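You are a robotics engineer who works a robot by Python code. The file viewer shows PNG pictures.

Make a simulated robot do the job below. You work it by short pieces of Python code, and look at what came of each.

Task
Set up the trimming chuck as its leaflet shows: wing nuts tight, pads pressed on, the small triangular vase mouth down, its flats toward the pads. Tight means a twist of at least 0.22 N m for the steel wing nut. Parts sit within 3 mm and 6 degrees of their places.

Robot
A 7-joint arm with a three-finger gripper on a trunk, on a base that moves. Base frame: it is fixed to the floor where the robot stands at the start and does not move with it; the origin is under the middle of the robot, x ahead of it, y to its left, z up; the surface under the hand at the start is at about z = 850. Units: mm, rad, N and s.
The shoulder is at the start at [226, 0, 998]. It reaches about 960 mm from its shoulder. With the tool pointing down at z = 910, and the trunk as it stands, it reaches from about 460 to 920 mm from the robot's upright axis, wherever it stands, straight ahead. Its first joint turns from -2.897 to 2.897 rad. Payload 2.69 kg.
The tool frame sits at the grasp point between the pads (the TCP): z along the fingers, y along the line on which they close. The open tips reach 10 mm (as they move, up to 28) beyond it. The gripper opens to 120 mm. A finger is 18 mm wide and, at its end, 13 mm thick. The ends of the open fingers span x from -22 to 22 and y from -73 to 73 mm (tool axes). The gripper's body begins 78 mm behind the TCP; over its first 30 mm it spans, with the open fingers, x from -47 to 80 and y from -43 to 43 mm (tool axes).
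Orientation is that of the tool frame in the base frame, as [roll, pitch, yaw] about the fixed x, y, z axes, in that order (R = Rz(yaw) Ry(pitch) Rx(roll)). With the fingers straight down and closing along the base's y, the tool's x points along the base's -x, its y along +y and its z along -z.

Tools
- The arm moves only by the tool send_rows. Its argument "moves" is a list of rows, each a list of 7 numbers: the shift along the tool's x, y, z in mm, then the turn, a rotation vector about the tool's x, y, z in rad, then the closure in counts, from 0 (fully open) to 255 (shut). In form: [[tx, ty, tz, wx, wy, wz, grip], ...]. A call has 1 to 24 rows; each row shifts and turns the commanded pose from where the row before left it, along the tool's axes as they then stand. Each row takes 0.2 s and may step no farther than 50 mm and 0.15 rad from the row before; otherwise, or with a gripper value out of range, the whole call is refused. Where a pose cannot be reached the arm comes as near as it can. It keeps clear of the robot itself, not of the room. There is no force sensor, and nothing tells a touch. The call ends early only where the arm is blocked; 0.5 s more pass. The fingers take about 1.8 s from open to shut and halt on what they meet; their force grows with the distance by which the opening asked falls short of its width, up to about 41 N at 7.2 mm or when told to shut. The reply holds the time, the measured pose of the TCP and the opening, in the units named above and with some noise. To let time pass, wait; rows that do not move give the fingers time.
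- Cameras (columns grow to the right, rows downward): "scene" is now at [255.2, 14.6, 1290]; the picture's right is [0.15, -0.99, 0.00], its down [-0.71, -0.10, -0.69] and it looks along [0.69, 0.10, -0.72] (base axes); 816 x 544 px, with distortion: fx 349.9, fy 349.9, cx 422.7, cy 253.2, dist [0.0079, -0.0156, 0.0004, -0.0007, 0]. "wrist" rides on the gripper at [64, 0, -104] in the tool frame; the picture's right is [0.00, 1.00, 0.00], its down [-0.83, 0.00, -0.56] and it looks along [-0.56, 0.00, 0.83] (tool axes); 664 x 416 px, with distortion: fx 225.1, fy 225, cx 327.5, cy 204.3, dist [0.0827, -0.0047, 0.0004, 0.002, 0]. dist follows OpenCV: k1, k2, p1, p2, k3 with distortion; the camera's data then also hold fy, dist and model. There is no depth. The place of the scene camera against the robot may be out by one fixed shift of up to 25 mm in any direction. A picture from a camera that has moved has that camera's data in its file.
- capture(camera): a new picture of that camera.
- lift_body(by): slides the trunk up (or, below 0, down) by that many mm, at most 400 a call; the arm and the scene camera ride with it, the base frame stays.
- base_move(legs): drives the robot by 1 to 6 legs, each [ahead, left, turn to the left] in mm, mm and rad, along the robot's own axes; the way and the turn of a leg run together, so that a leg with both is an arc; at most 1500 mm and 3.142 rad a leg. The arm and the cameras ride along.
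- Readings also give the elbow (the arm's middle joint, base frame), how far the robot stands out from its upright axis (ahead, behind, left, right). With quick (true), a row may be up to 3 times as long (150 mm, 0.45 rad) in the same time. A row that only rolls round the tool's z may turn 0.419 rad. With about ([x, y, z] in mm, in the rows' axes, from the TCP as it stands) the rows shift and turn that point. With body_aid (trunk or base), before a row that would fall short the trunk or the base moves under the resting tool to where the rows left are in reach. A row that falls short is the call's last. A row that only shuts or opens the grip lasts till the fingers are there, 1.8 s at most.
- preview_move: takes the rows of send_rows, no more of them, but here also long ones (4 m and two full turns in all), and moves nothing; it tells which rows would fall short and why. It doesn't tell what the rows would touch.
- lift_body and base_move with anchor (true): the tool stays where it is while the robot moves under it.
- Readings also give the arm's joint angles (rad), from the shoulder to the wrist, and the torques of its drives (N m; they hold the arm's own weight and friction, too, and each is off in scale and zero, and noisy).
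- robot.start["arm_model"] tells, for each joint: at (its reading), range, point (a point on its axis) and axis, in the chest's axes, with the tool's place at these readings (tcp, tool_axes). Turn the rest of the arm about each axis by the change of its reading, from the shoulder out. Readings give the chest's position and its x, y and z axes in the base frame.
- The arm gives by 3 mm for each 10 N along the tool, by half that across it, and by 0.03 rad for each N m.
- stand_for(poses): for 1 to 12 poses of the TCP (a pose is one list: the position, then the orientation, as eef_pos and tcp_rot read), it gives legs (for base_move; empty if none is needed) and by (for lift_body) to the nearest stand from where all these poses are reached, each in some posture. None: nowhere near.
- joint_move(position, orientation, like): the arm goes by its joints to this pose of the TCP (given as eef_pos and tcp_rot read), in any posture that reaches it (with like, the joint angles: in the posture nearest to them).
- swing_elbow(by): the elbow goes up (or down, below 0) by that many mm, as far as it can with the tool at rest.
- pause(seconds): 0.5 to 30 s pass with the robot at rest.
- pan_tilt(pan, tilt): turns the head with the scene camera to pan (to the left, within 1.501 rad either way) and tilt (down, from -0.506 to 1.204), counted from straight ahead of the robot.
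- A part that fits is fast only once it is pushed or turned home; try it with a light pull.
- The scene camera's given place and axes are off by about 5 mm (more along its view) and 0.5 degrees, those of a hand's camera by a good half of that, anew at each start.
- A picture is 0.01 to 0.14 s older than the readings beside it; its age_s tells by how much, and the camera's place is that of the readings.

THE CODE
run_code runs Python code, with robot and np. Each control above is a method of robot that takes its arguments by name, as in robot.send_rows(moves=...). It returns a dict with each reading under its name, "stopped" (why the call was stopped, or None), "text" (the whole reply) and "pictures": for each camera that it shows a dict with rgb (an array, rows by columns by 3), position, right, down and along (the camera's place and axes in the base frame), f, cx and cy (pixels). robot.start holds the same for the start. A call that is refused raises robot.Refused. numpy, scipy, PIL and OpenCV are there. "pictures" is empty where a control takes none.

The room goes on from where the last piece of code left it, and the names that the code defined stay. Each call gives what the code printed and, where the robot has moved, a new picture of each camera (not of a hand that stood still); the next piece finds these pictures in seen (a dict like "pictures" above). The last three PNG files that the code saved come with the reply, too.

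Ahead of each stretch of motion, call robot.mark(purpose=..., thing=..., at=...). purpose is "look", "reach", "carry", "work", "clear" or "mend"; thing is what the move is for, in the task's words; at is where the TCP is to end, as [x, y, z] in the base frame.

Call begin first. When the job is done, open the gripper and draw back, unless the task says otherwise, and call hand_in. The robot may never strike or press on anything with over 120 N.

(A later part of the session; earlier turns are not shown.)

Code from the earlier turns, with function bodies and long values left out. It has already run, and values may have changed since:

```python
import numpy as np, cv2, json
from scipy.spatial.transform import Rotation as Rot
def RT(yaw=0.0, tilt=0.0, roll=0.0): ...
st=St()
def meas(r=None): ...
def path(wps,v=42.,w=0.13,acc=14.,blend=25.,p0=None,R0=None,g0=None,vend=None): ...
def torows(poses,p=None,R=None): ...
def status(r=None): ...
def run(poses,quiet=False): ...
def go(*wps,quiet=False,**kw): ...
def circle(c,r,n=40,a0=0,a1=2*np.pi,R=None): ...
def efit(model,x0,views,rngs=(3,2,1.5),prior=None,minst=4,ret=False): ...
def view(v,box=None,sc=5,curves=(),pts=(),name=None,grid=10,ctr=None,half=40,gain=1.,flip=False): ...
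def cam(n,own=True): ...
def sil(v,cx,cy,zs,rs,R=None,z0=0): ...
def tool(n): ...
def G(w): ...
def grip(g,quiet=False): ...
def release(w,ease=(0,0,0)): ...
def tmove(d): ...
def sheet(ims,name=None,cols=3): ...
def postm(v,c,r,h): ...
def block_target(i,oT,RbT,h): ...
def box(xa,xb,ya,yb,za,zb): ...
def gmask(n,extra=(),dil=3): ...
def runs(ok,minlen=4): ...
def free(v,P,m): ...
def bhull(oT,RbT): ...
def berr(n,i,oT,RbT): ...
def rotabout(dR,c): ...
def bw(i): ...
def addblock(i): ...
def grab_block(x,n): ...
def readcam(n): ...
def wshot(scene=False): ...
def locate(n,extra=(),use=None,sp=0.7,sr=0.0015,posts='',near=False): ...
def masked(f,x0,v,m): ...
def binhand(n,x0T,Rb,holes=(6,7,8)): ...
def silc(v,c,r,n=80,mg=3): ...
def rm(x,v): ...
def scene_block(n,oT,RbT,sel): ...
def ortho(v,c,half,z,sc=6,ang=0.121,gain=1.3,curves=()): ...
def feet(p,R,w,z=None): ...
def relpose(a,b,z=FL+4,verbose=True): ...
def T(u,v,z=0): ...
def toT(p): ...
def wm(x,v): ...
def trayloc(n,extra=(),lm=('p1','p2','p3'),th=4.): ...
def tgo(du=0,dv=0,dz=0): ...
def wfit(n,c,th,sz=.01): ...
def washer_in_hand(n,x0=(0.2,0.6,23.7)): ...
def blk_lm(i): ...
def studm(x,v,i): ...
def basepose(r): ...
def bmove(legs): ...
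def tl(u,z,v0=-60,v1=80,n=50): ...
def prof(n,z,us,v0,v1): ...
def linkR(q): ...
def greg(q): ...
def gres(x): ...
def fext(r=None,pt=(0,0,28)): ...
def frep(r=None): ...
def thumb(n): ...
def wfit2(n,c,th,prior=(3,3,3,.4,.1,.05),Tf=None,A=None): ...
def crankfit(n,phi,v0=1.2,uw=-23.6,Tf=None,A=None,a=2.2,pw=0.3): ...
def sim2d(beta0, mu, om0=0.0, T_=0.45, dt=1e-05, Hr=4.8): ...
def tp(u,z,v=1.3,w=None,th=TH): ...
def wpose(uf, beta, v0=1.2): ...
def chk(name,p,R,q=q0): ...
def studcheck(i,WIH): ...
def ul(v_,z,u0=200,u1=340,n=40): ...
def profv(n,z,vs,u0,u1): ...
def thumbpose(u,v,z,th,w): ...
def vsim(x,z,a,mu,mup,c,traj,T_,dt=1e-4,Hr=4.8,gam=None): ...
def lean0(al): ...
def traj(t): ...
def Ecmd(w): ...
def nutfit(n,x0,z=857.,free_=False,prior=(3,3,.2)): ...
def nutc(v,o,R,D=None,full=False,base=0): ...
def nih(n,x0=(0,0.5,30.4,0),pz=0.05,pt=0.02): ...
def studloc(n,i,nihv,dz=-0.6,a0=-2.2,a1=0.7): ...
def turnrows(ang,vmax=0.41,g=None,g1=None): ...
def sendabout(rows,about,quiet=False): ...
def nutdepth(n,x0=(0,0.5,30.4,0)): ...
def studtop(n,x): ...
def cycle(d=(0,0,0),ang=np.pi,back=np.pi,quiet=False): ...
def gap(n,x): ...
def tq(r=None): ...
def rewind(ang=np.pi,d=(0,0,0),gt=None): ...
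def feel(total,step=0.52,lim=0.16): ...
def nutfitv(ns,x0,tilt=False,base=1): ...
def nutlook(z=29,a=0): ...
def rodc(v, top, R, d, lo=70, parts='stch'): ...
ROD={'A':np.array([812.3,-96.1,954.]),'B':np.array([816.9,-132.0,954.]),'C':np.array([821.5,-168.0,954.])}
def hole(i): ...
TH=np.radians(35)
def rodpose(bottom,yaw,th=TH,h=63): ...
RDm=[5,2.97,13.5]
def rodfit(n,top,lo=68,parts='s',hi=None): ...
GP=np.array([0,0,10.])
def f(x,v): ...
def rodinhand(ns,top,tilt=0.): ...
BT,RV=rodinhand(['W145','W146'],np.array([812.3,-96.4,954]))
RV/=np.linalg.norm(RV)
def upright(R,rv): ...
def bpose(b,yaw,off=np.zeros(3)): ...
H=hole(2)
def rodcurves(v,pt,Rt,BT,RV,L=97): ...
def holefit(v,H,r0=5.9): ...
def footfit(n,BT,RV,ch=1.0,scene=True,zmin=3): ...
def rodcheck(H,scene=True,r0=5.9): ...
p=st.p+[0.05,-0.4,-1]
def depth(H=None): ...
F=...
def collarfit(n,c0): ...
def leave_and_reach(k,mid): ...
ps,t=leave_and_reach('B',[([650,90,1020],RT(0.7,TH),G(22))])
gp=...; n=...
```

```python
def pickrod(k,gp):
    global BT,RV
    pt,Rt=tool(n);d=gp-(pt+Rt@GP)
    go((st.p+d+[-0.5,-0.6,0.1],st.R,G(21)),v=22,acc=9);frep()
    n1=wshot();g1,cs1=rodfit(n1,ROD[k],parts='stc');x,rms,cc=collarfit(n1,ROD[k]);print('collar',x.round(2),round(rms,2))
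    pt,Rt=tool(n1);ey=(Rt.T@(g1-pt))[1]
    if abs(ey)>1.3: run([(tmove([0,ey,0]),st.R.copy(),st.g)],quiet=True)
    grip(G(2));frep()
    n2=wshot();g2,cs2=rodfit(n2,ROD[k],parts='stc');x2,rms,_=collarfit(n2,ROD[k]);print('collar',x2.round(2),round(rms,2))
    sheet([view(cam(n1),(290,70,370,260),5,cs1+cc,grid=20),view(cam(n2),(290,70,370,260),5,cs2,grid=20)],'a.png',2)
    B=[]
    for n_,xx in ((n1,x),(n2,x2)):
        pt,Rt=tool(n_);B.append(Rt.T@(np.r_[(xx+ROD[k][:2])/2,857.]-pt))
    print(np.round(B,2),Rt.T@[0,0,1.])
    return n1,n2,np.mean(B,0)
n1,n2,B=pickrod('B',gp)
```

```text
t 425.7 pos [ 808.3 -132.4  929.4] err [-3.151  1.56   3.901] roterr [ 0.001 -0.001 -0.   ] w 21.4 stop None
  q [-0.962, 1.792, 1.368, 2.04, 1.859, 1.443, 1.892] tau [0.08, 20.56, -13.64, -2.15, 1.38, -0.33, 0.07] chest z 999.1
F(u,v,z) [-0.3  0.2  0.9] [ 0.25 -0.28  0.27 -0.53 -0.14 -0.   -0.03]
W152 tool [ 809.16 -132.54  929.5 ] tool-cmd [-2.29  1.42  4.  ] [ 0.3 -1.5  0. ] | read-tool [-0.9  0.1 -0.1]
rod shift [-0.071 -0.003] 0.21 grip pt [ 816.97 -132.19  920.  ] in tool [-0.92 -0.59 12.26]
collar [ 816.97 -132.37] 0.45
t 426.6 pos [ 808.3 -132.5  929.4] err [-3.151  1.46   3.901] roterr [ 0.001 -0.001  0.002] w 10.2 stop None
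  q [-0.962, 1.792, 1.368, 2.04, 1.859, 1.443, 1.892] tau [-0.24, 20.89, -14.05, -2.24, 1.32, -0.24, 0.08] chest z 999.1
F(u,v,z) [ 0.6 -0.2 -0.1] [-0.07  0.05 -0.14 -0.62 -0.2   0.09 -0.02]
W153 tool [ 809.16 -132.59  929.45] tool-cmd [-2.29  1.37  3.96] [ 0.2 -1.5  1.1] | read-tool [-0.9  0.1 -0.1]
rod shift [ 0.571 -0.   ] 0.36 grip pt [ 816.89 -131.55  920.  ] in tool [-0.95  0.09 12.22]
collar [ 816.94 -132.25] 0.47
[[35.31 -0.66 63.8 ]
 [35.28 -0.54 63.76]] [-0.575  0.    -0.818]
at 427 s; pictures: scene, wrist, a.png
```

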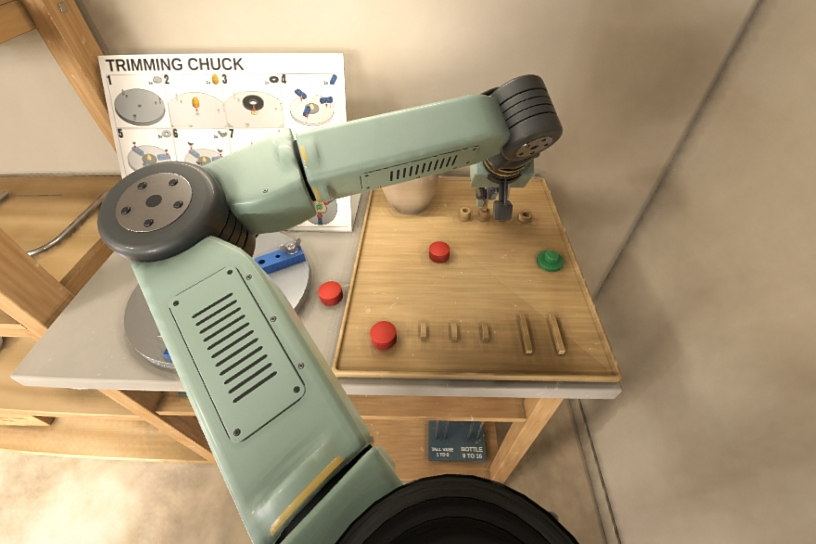

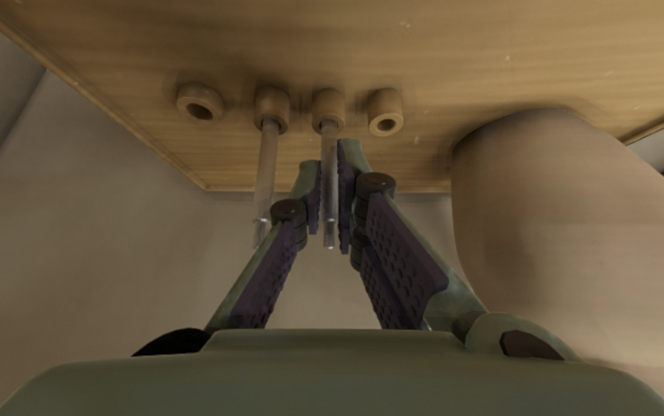

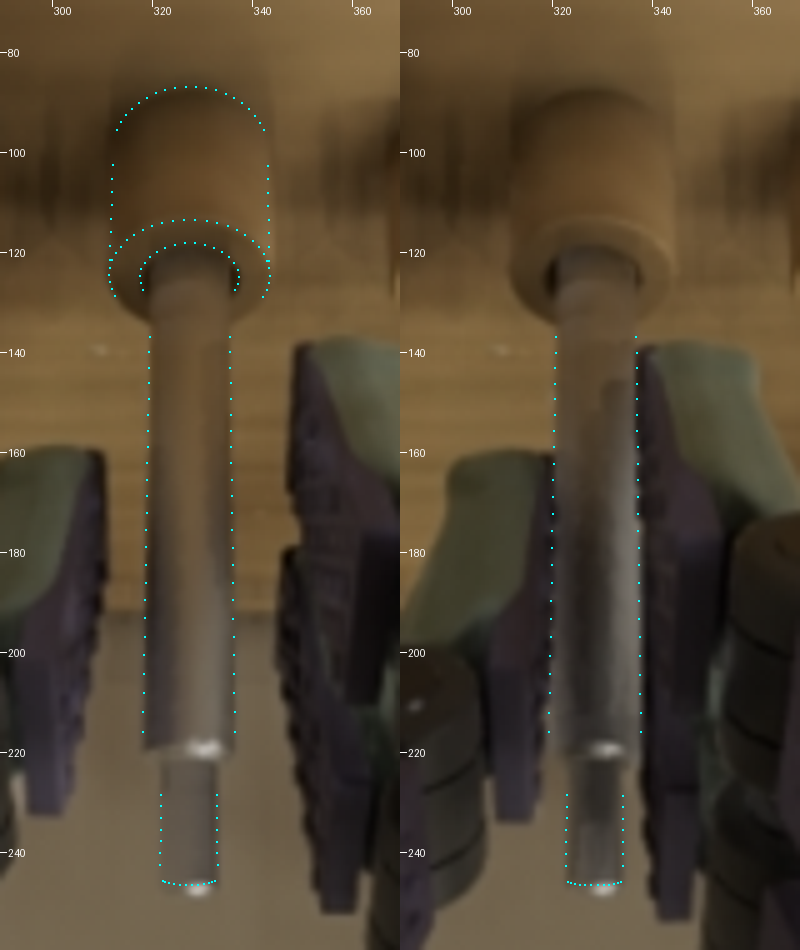

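```python
BT=np.array([35.3,0.0,63.8]);RV=np.array([-0.575,0.001,-0.818]);RV/=np.linalg.norm(RV)
def carryrod(i,mid,yaw=1.3):
    global H
    H=hole(i);pf,Rf=bpose(H+[0,0,9],yaw,np.array([0.2,0.0,4.]))
    robot.mark(purpose='carry',thing='rod',at=[float(v) for v in bpose(H-[0,0,16.7],yaw)[0]])
    wps=[(st.p+[-1.5,0,30],st.R,st.g,14),(st.p+[-5,0,60],st.R,st.g)]+[(*bpose(b,y),st.g) for b,y in mid]+[(pf+[0,-4,28],Rf,st.g),(pf,Rf,st.g,20)]
    ps=path(wps,blend=40);print(len(ps));t=robot.preview_move(moves=torows(ps)[:24])['text'];print(t)
    if t.startswith('every'): run(ps);frep();return True
if carryrod(0,[([735,-85,938],0.33),([570,130,935],0.95)]): n=rodcheck(H)
```

```text
18
every row is in reach
t 430.6 pos [512.9 255.7 970.1] err [-0.445  0.232  4.505] roterr [0.005 0.002 0.004] w 10.2 stop None
  q [-2.053, 1.855, 1.169, 2.293, 1.712, 1.684, 1.585] tau [-0.1, 16.6, -12.06, -3.02, 1.44, -0.02, 0.08] chest z 997.3
F(u,v,z) [0.1 0.9 0. ] [ 0.07 -0.66 -0.36  0.51 -0.17 -0.06 -0.02]
W154 tool [513.05 254.89 970.03] tool-cmd [-0.3  -0.57  4.44] [4.4 1.8 2.5] | read-tool [-0.1  0.8  0.1]
foot-hole model [-0.64 -0.25  9.47] lean mrad [ 1.8 -4.4]
 side [ 0.97 -0.25  0.  ] rod [-0.09  0.07] 0.26 lateral -0.65
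 side [ 0.84 -0.55  0.  ] rod [ 0.02 -0.81] 0.55 lateral -0.38
at 431 s; pictures: scene, wrist, a.png
```

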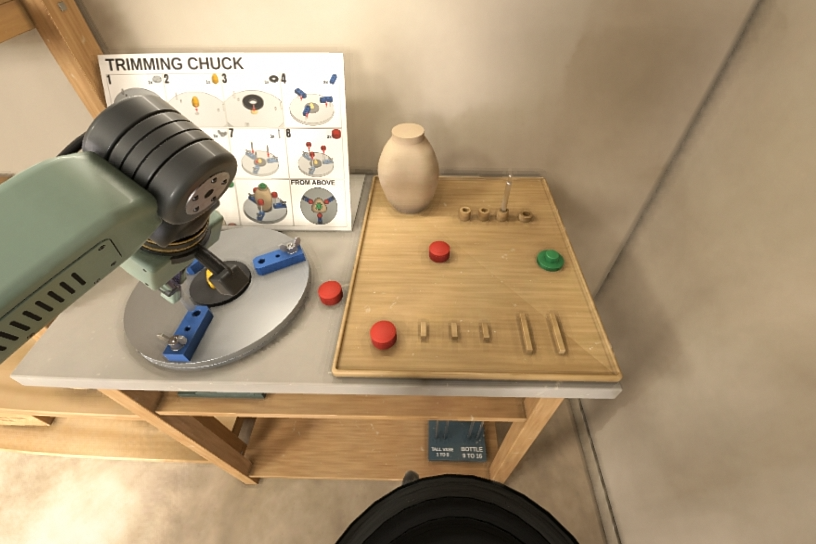

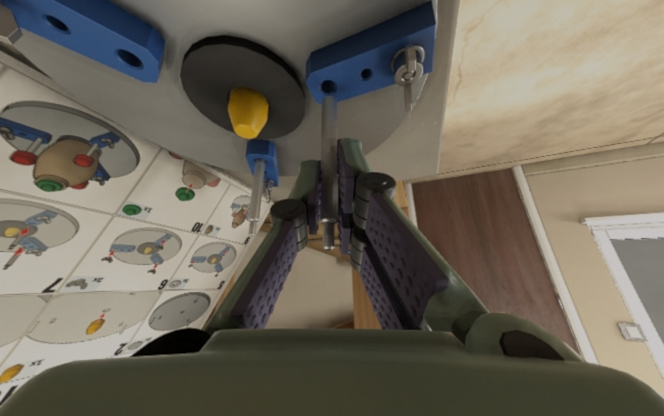

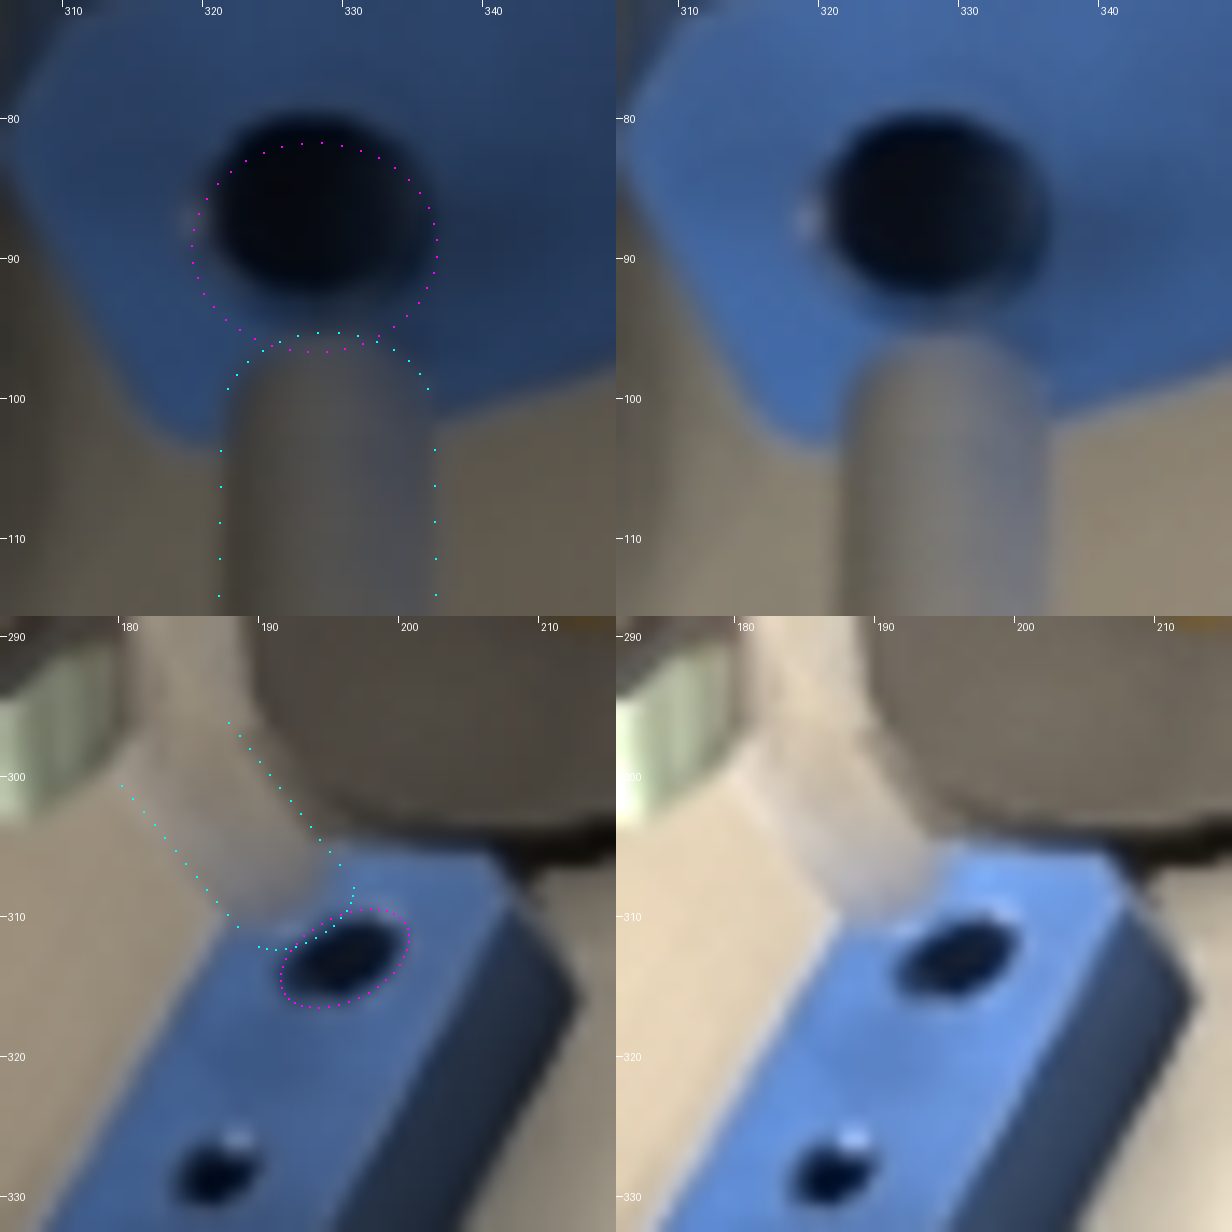

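```python
def rodhull():
    R=Rot.from_rotvec(np.cross([0,0,1.],RV)/np.linalg.norm(np.cross([0,0,1.],RV))*np.arccos(RV[2])).as_matrix()
    return np.vstack([circle(BT+RV*h,6.5,12,R=R) for h in (-1,98)])
cs=locate(n,[rodhull()],use=['cone','ring','b0','b1','b2'],sp=1.0,sr=0.003)
pt,Rt=tool(n);print('foot-hole',(pt+Rt@BT-H).round(2),'lean',((Rt@RV)[:2]*1000).round(1))
view(cam(n),(0,0,480,240),3.5,curves=cs+[(circle(H,5.9),1)],grid=50,name='a.png')
```

```text
locate W154 [-0.46  0.21 -0.02] [-5.2  3.1  2.4] rms 0.42 tool shift [0.15 0.26 0.77]
W154 tool [513.2  255.15 970.8 ] tool-cmd [-0.14 -0.32  5.2 ] [10.3  3.7  4.6] | read-tool [-0.3  0.5 -0.7]
foot-hole [-0.64  0.44 10.28] lean [  3.7 -10.3]
at 431 s; pictures: a.png
```

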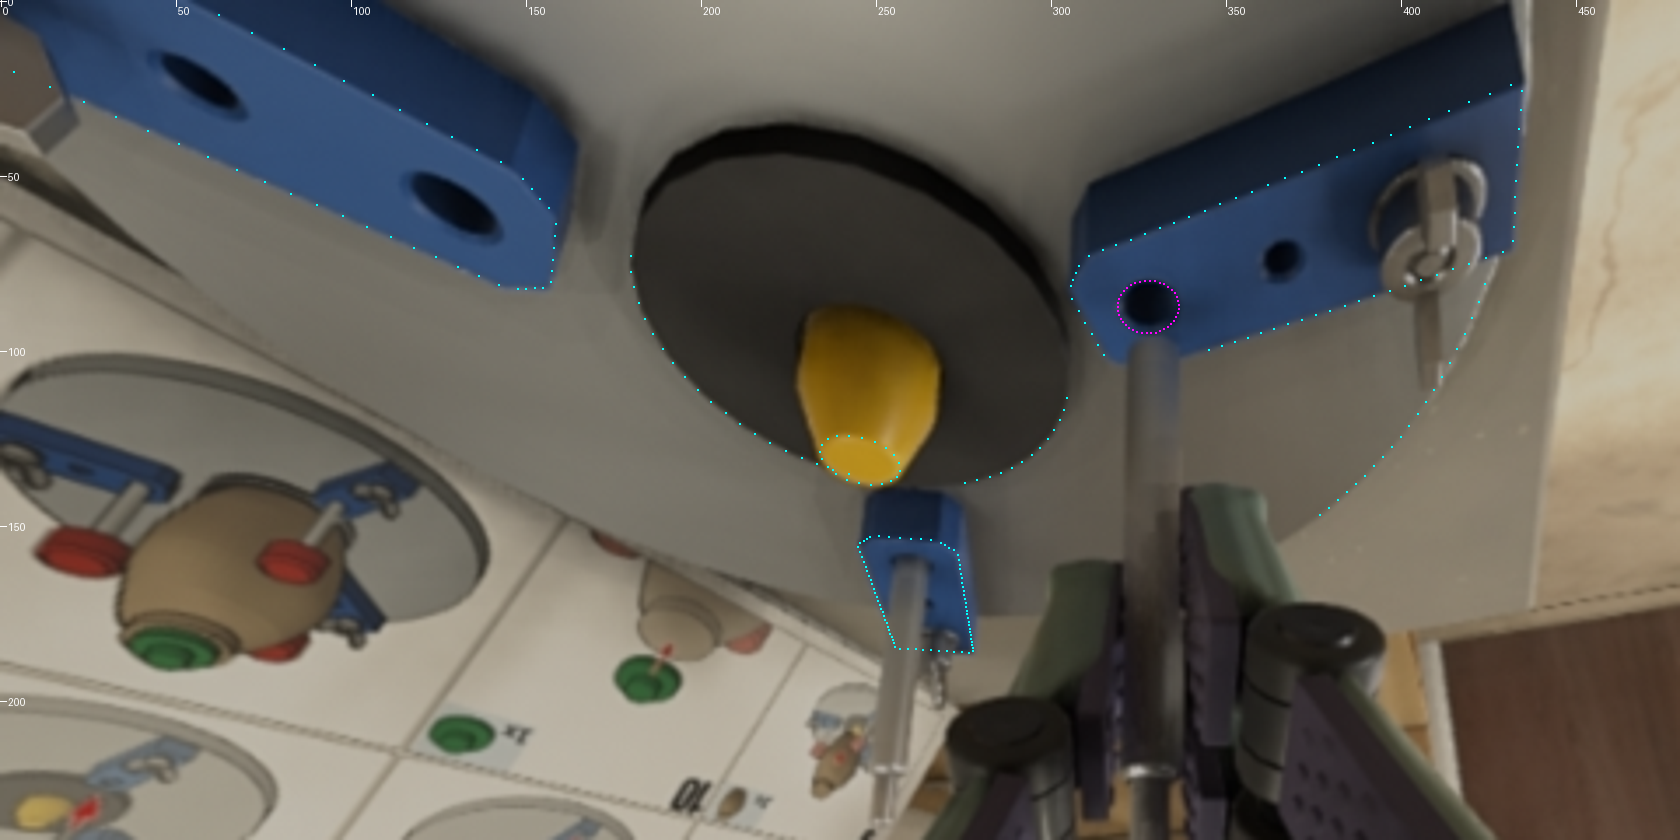

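```python
def footmove(d,rv=(0,0,0)):
    b=st.p+st.R@BT+np.array(d,float);R=Rot.from_rotvec(rv).as_matrix()@st.R;return b-R@BT,R
p,R=footmove([0.3,-0.8,-8.3],(-0.005,-0.002,0))
go((p,R,st.g),v=7,acc=5);frep()
n=wshot(scene=True)
def rodcheck2(n,H):
    cs=locate(n,[rodhull()],use=['cone','ring','b0','b1','b2'],sp=1.0,sr=0.003)
    pt,Rt=tool(n);e=pt+Rt@BT-H;print('foot-hole',e.round(2),'lean',((Rt@RV)[:2]*1000).round(1));ims=[]
    for vv in (cam(n),cam('S'+n[1:])):
        ims.append(view(vv,ctr=H+[0,0,4],half=(22,22),sc=12,curves=rodcurves(vv,pt,Rt,BT,RV)+[(circle(H,5.9),1)]))
        ims.append(view(vv,ctr=H+[0,0,4],half=(22,22),sc=12,gain=1.5))
    sheet(ims,'a.png',2);return e
e=rodcheck2(n,H)
```

```text
t 431.6 pos [512.8 256.  962.3] err [-0.7    0.969  4.972] roterr [-0.001  0.002  0.003] w 10.2 stop None
  q [-2.054, 1.843, 1.185, 2.3, 1.723, 1.676, 1.58] tau [-0.48, 16.79, -11.63, -3.32, 1.49, 0.02, 0.06] chest z 997.3
F(u,v,z) [-0.  -0.3  1. ] [-0.31 -0.56  0.13  0.02 -0.1  -0.01 -0.04]
W155 tool [512.92 256.14 962.03] tool-cmd [-0.58  1.11  4.7 ] [0.2 2.8 2.9] | read-tool [-0.1 -0.1  0.3]
locate W155 [-0.36 -1.   -0.78] [-5.2  1.6  1.6] rms 0.42 tool shift [-0.06 -0.87 -0.08]
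W155 tool [512.86 255.27 961.95] tool-cmd [-0.64  0.24  4.62] [5.8 3.5 3.8] | read-tool [-0.1  0.7  0.3]
foot-hole [-0.82 -0.13  1.36] lean [ 1.5 -0.8]
at 432 s; pictures: scene, wrist, a.png
```

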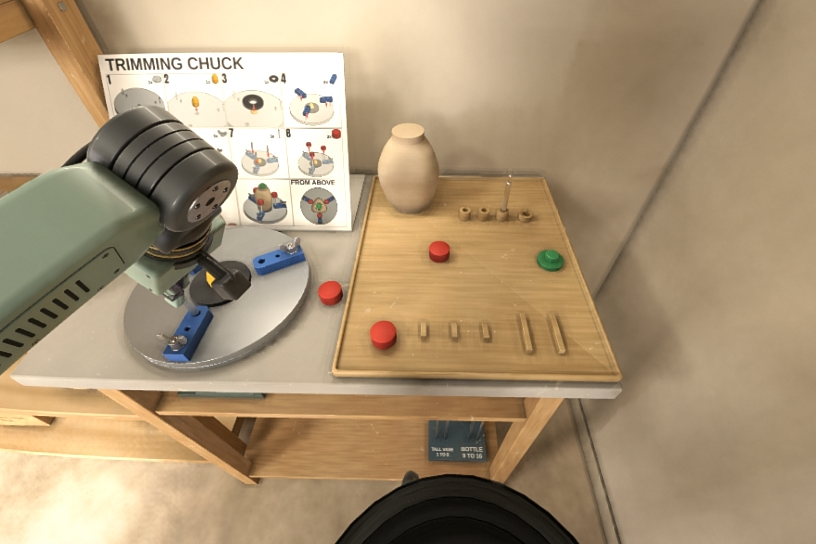

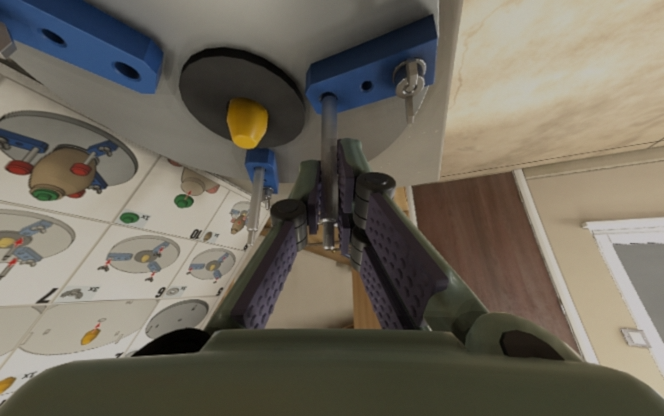

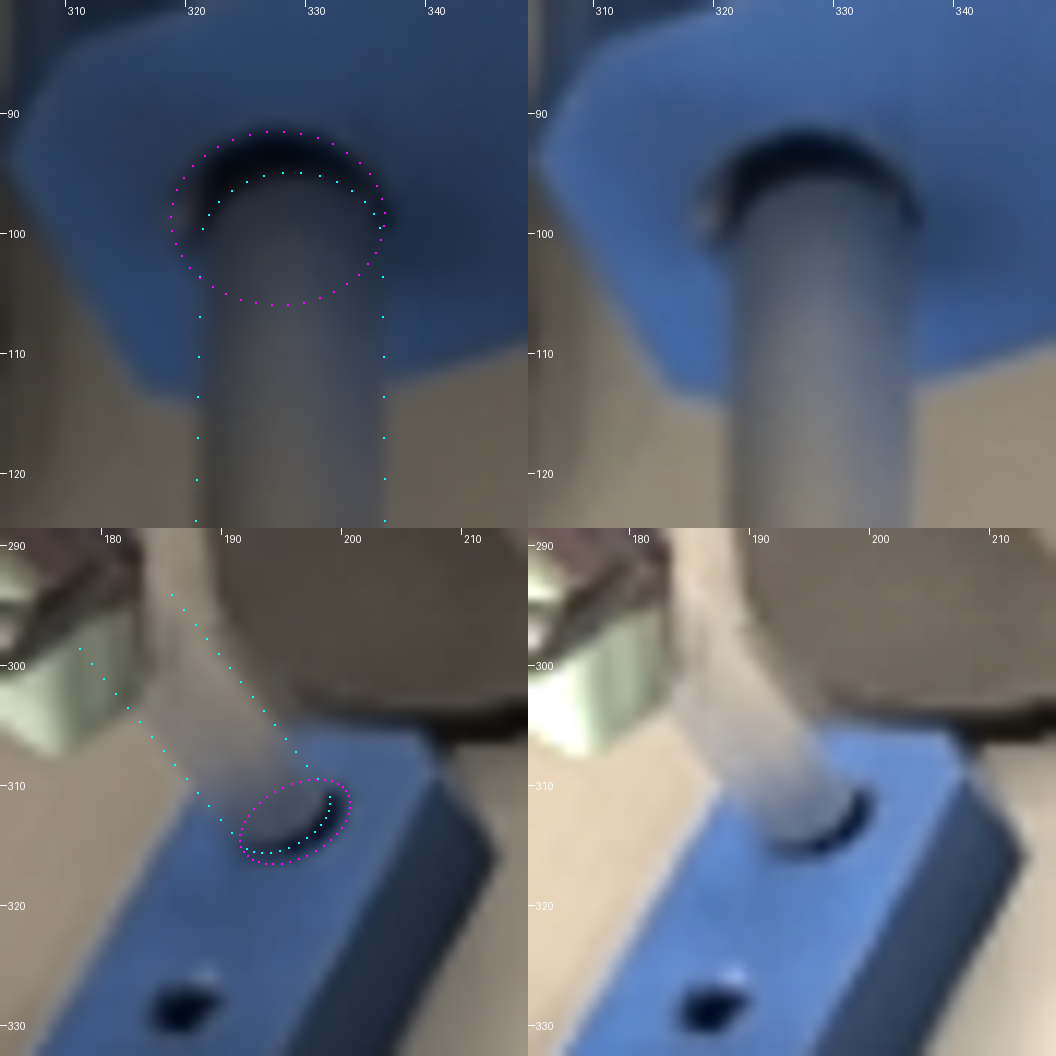

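```python
def pushrod(e):
    robot.mark(purpose='work',thing='rod',at=[float(v) for v in st.p+[0,0,-14]])
    p=st.p+[-e[0],-e[1],-0.5]
    go((p,st.R,st.g),(p+[0,0,-6],st.R,st.g),v=3,acc=3,blend=0.5,quiet=True);z,F=depth()
    if F[2]>7: return False
    go((st.p+[0,0,-11],st.R,st.g),v=4,acc=3,quiet=True);z,F=depth()
    for k in range(4):
        if F[2]>7: break
        run([(st.p+[0,0,-2.5],st.R.copy(),st.g)],quiet=True);z,F=depth()
    status();return True
pushrod(e)
n=wshot(scene=True);e=rodcheck2(n,H)
```

```text
foot z 884.16 cmd z 950.83 F [-0.9 -0.9  2.4] w 10.2
foot z 872.46 cmd z 939.83 F [-0.2 -0.4  1.1] w 10.2
foot z 870.66 cmd z 937.33 F [-1.  -1.3  4.1] w 10.2
foot z 870.61 cmd z 934.83 F [-0.8 -1.6 11.4] w 10.2
t 434.5 pos [513.  255.7 943.1] err [-1.318  0.539  8.272] roterr [ 0.004 -0.001  0.003] w 10.2 stop None
  q [-2.053, 1.826, 1.234, 2.328, 1.77, 1.655, 1.553] tau [-0.22, 14.75, -7.58, -2.29, 0.22, -0.04, 0.07] chest z 997.5
W156 tool [513.7  255.47 943.45] tool-cmd [-0.61  0.31  8.62] [ 4.7 -1.2  2.7] | read-tool [-0.7  0.2 -0.3]
locate W156 [-0.56 -1.21 -0.42] [-3.6  3.   2.9] rms 0.38 tool shift [ 0.02 -0.7  -0.59]
W156 tool [513.73 254.77 942.86] tool-cmd [-0.59 -0.39  8.03] [9.1 1.5 4.5] | read-tool [-0.7  0.9  0.2]
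foot-hole [  0.19  -0.39 -17.7 ] lean [-0.5 -4.1]
at 435 s; pictures: scene, wrist, a.png
```

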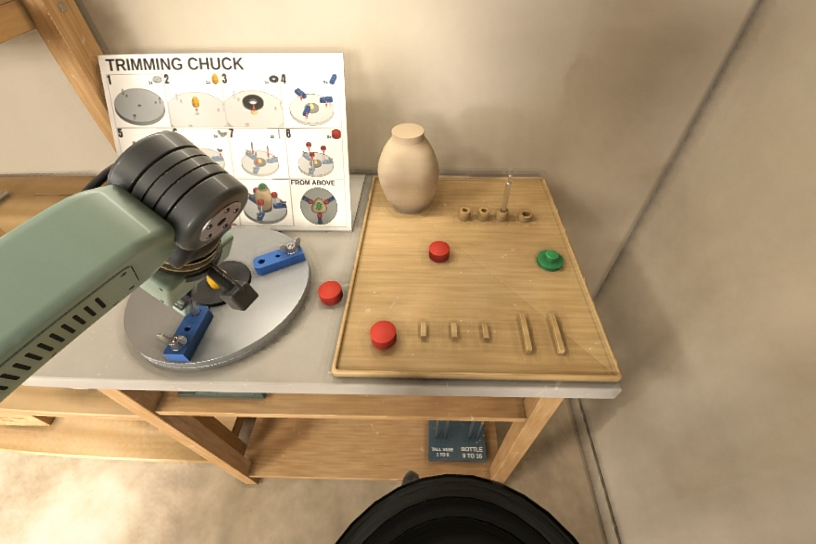

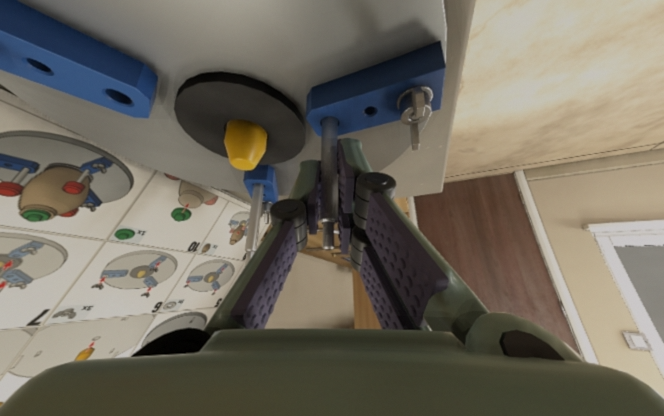

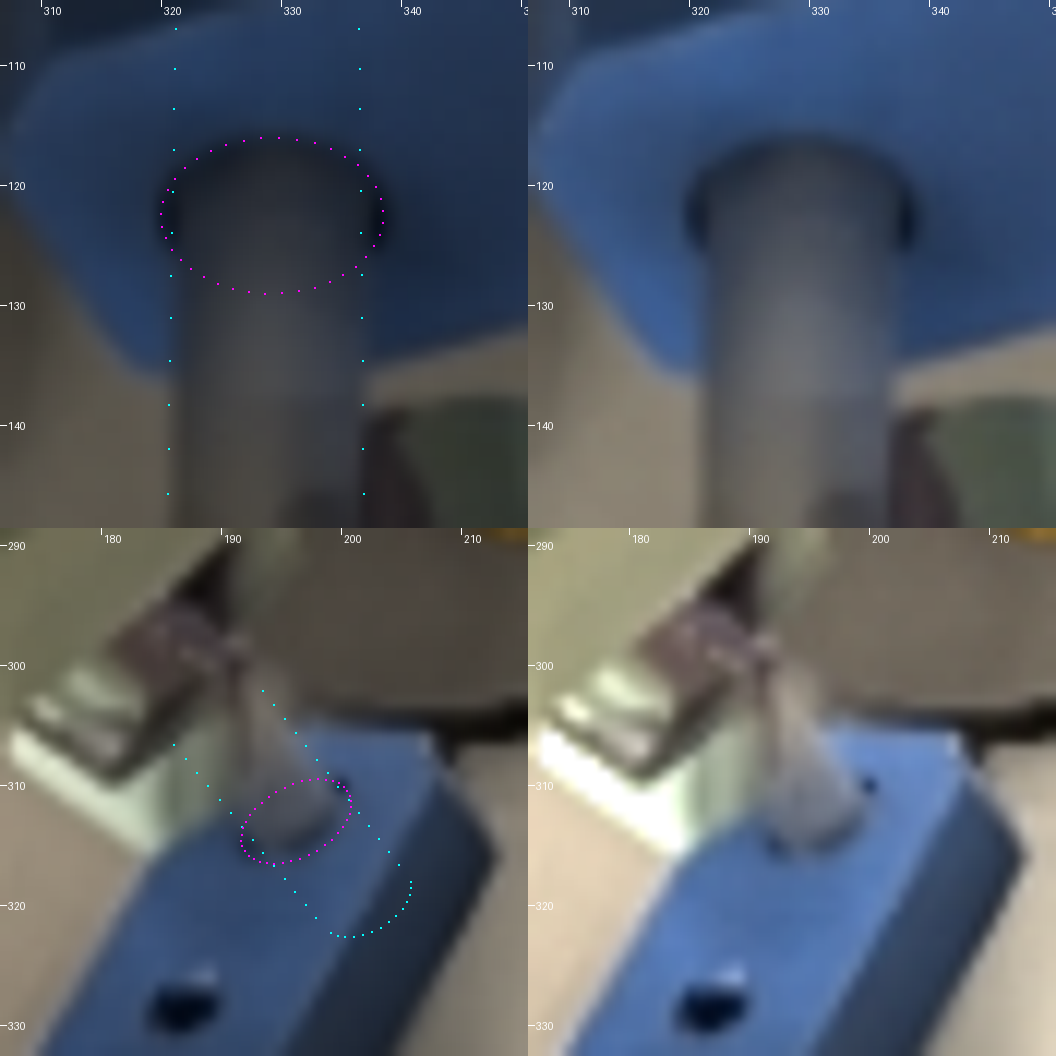

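```python
ps,t=leave_and_reach('C',[([600,30,1015],RT(0.7,TH),G(22))])
if t.startswith('every'):
    run(ps);n=wshot(scene=True)
    gp,cs=rodfit(n,ROD['C'])
    sheet([view(cam(n),(250,40,410,260),4,cs,grid=20)],'a.png',1)
```

```text
17
every row is in reach
t 439.0 pos [ 783.5 -170.7  976.1] err [0.047 1.328 3.698] roterr [ 0.004  0.    -0.002] w 21.6 stop None
  q [-0.897, 1.868, 1.265, 2.049, 1.758, 1.543, 1.831] tau [-0.3, 19.75, -13.28, -2.89, 1.46, -0.3, 0.07] chest z 995.8
W157 tool [ 783.16 -170.88  977.18] tool-cmd [-0.29  1.15  4.78] [ 3.7  0.5 -2. ] | read-tool [ 0.3  0.2 -1.1]
rod shift [-1.064 -0.004] 0.11 grip pt [ 821.3  -168.68  920.  ] in tool [ 1.55 -2.56 68.7 ]
at 439 s; pictures: scene, wrist, a.png
```

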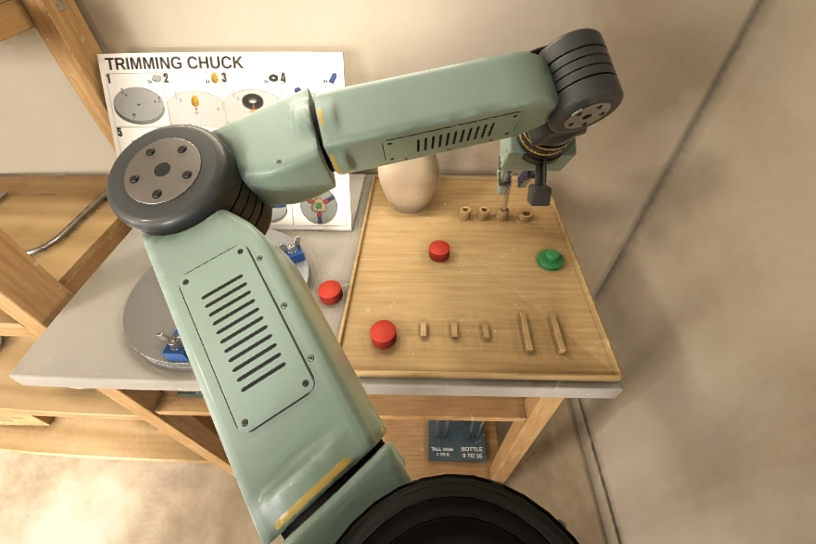

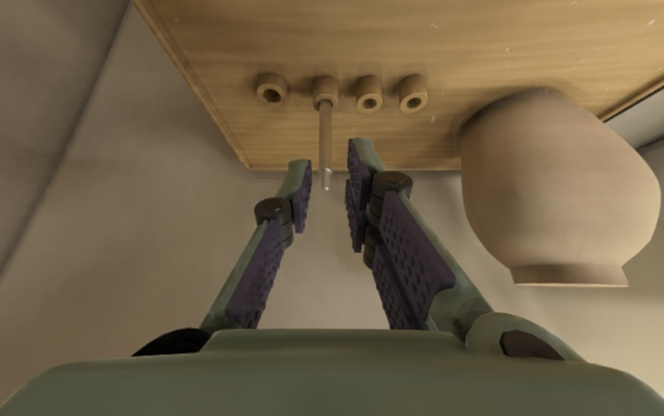

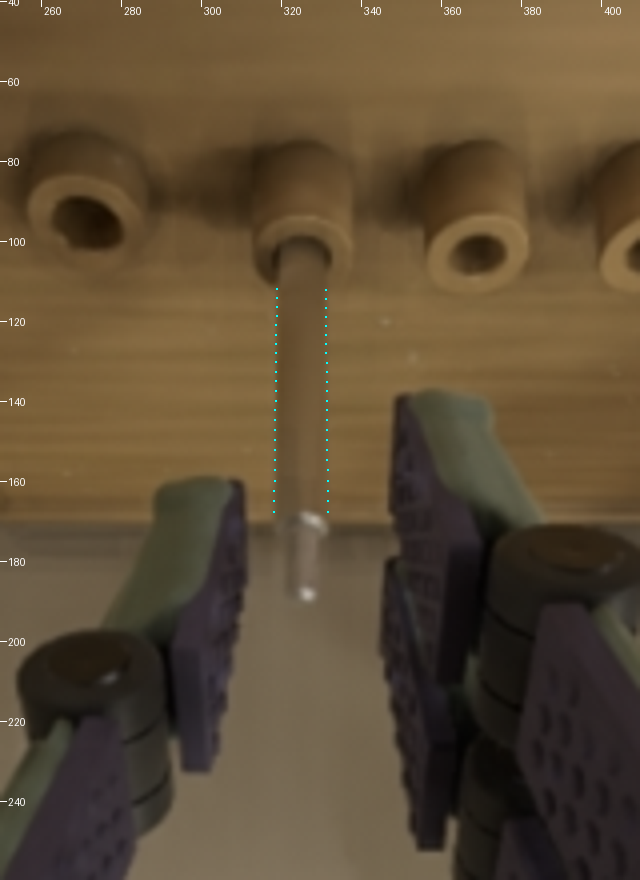

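```python
n1,n2,B=pickrod('C',gp+[0.8,0.3,0])
```

```text
t 440.4 pos [ 815.2 -169.1  926.7] err [-0.996  1.74   3.184] roterr [ 0.004  0.    -0.002] w 21.6 stop None
  q [-0.862, 1.812, 1.389, 2.007, 1.866, 1.464, 1.834] tau [-0.15, 21.28, -14.02, -1.86, 1.37, -0.3, 0.06] chest z 995.8
F(u,v,z) [ 0.5  0.1 -0. ] [ 0.02  0.05 -0.1  -0.14 -0.19 -0.04 -0.04]
W158 tool [ 814.98 -168.58  926.91] tool-cmd [-1.22  2.26  3.39] [ 3.4  0.2 -1.9] | read-tool [ 0.2 -0.5 -0.2]
rod shift [ 0.033 -0.002] 0.4 grip pt [ 821.17 -167.59  920.  ] in tool [-1.17  0.23  9.25]
collar [ 821.06 -167.79] 0.38
t 441.3 pos [ 815.2 -169.1  926.7] err [-0.996  1.74   3.184] roterr [ 0.004  0.    -0.002] w 10.1 stop None
  q [-0.862, 1.812, 1.389, 2.007, 1.866, 1.464, 1.834] tau [-0.26, 21.3, -14.12, -2.25, 1.29, -0.23, 0.05] chest z 995.8
F(u,v,z) [ 0.8 -0.1 -0.1] [-0.09  0.07 -0.2  -0.53 -0.27  0.03 -0.05]
W159 tool [ 814.93 -168.59  926.91] tool-cmd [-1.27  2.25  3.4 ] [ 3.4  0.2 -1.9] | read-tool [ 0.3 -0.5 -0.2]
rod shift [-0.132  0.002] 0.46 grip pt [ 821.19 -167.75  920.  ] in tool [-1.2   0.06  9.28]
collar [ 821.16 -167.85] 0.41
[[35.03 -0.09 60.81]
 [34.96 -0.13 60.87]] [-0.574  0.003 -0.819]
at 441 s; pictures: scene, wrist, a.png
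```

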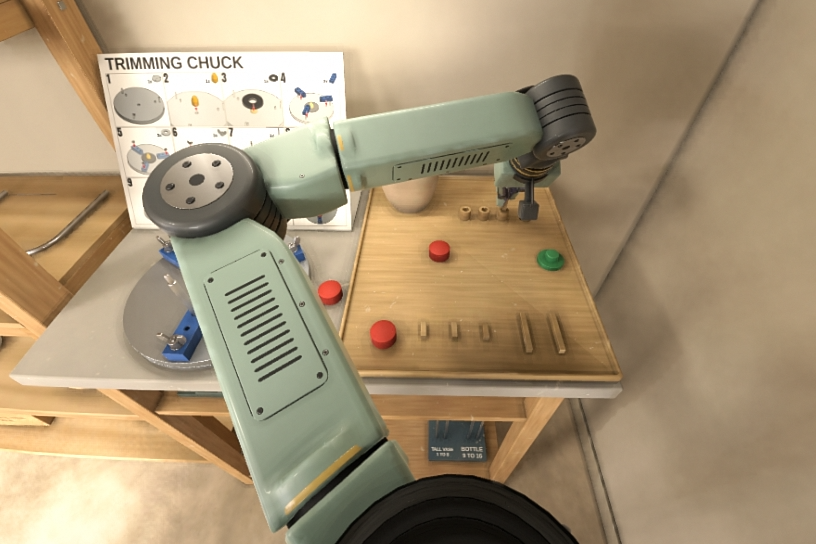

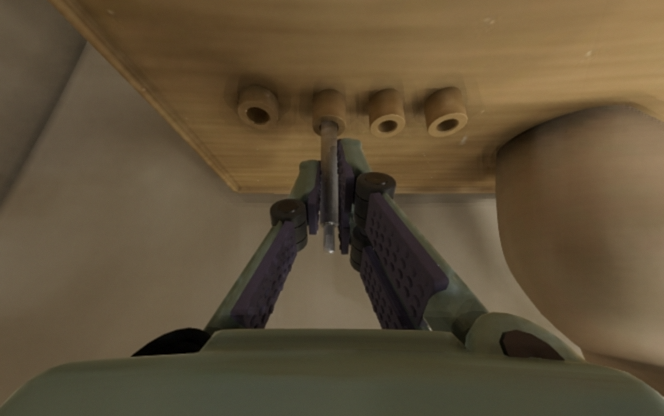

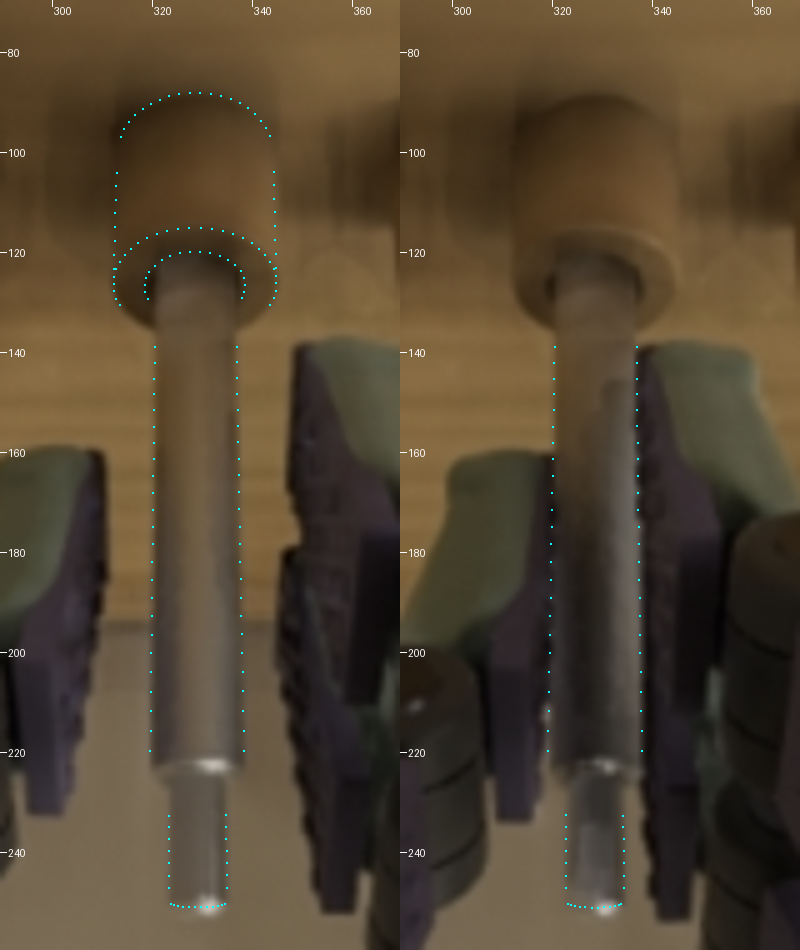

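```python
BT=np.array([35.0,0.05,60.85]);RV=np.array([-0.574,0.001,-0.819]);RV/=np.linalg.norm(RV)
if carryrod(1,[([740,-110,936],0.33),([645,100,938],0.95)]):
    n=wshot(scene=True);e=rodcheck2(n,H)
```

```text
17
every row is in reach
t 445.1 pos [618.  213.4 967. ] err [-2.188  1.5    3.982] roterr [ 0.001  0.001 -0.004] w 10.1 stop None
  q [-1.677, 1.873, 1.264, 2.129, 1.756, 1.784, 1.421] tau [-0.02, 19.2, -12.73, -2.97, 1.25, 0.22, 0.1] chest z 998.5
F(u,v,z) [ 0.6  1.  -0.1] [ 0.15  0.01 -0.22 -0.15 -0.3  -0.01 -0.  ]
W160 tool [618.02 212.71 967.27] tool-cmd [-2.17  0.81  4.26] [-0.1  1.4 -4.1] | read-tool [-0.   0.7 -0.3]
locate W160 [-1.38 -0.83 -0.3 ] [-5.8  3.8  1. ] rms 0.39 tool shift [ 0.81 -0.55 -0.03]
W160 tool [618.83 212.16 967.24] tool-cmd [-1.36  0.26  4.22] [ 6.   2.1 -0.9] | read-tool [-0.8  1.2 -0.2]
foot-hole [-1.7   0.68  9.26] lean [ 2.1 -6. ]
at 445 s; pictures: scene, wrist, a.png
```

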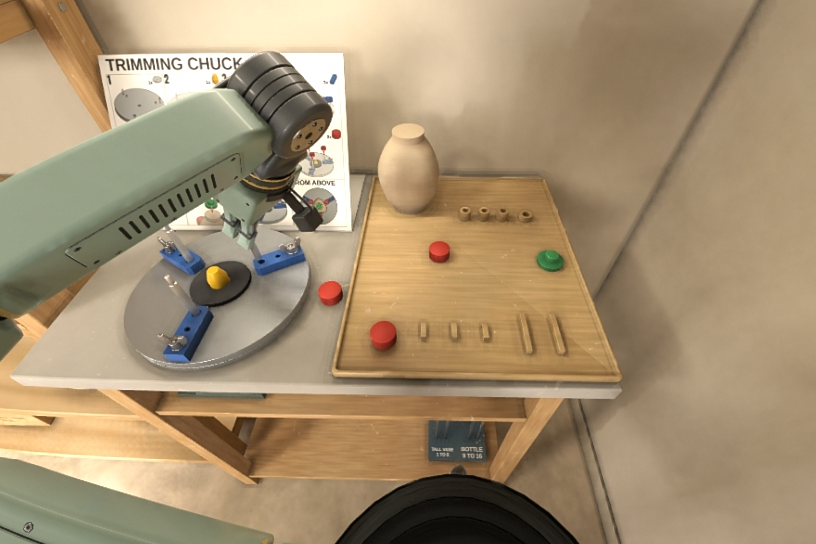

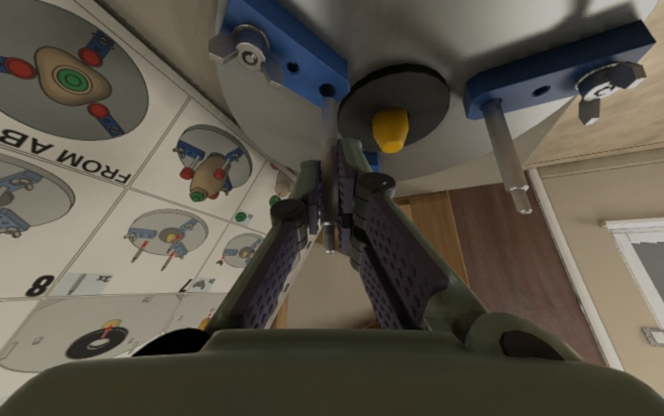

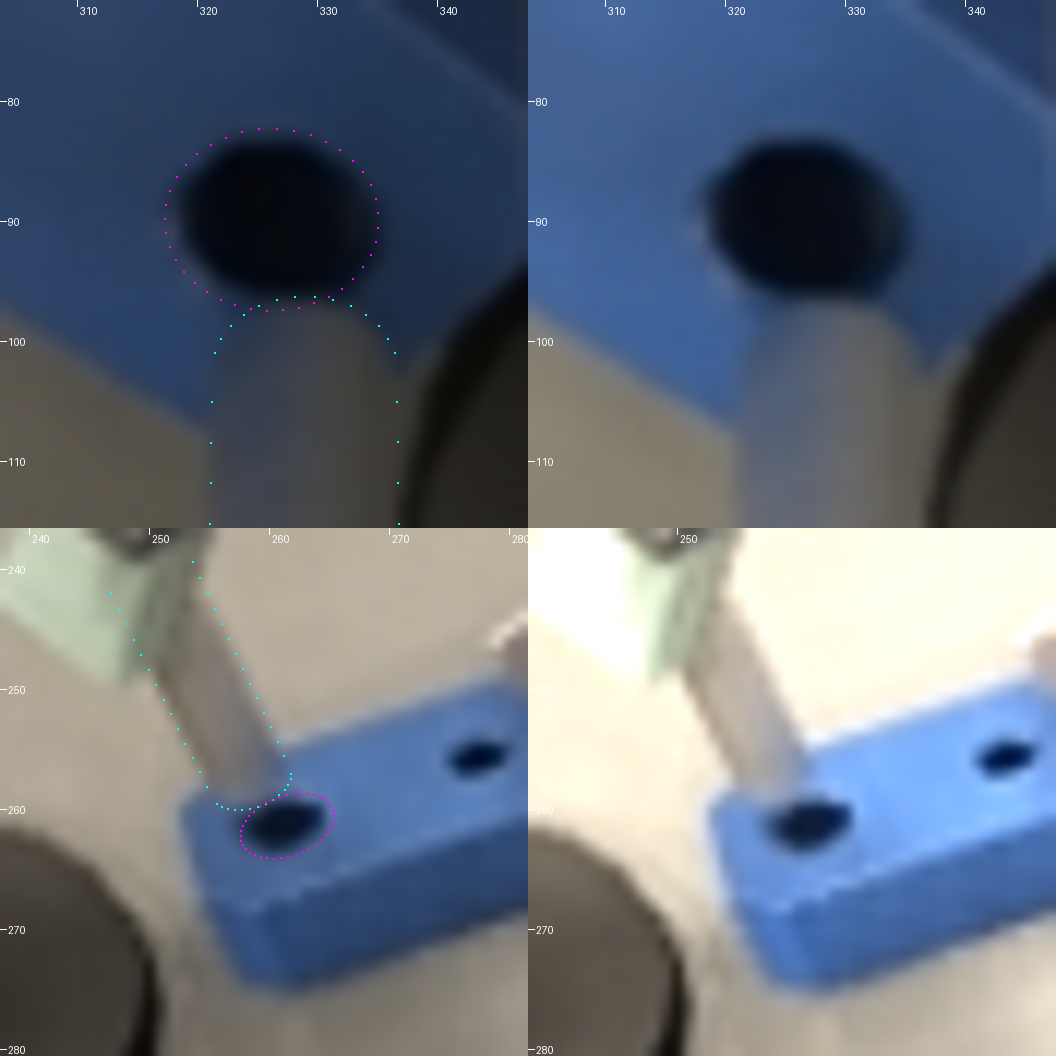

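```python
p,R=footmove([1.4,-0.7,-7.2],(-0.003,-0.001,0))
go((p,R,st.g),v=7,acc=5);frep()
n=wshot(scene=True);e=rodcheck2(n,H)
```

```text
t 445.8 pos [620.6 212.4 960.9] err [-0.918  0.99   5.066] roterr [ 0.004  0.002 -0.004] w 10.1 stop None
  q [-1.67, 1.866, 1.283, 2.131, 1.77, 1.777, 1.412] tau [-0.36, 19.13, -13.06, -2.7, 1.42, 0.18, 0.05] chest z 998.5
F(u,v,z) [ 0.2  0.5 -0.2] [-0.19 -0.18 -0.49 -0.02 -0.12 -0.06 -0.05]
W161 tool [620.68 212.74 960.39] tool-cmd [-0.84  1.33  4.55] [ 2.7  3.  -3. ] | read-tool [-0.1 -0.3  0.5]
locate W161 [-1.11 -1.24  0.24] [-5.8  3.8  1.5] rms 0.35 tool shift [ 0.65 -0.13 -0.61]
W161 tool [621.33 212.6  959.77] tool-cmd [-0.19  1.19  3.94] [ 9.   4.1 -0.1] | read-tool [-0.7 -0.2  1.1]
foot-hole [0.73 1.12 1.79] lean [ 3.1 -6. ]
at 446 s; pictures: scene, wrist, a.png
```

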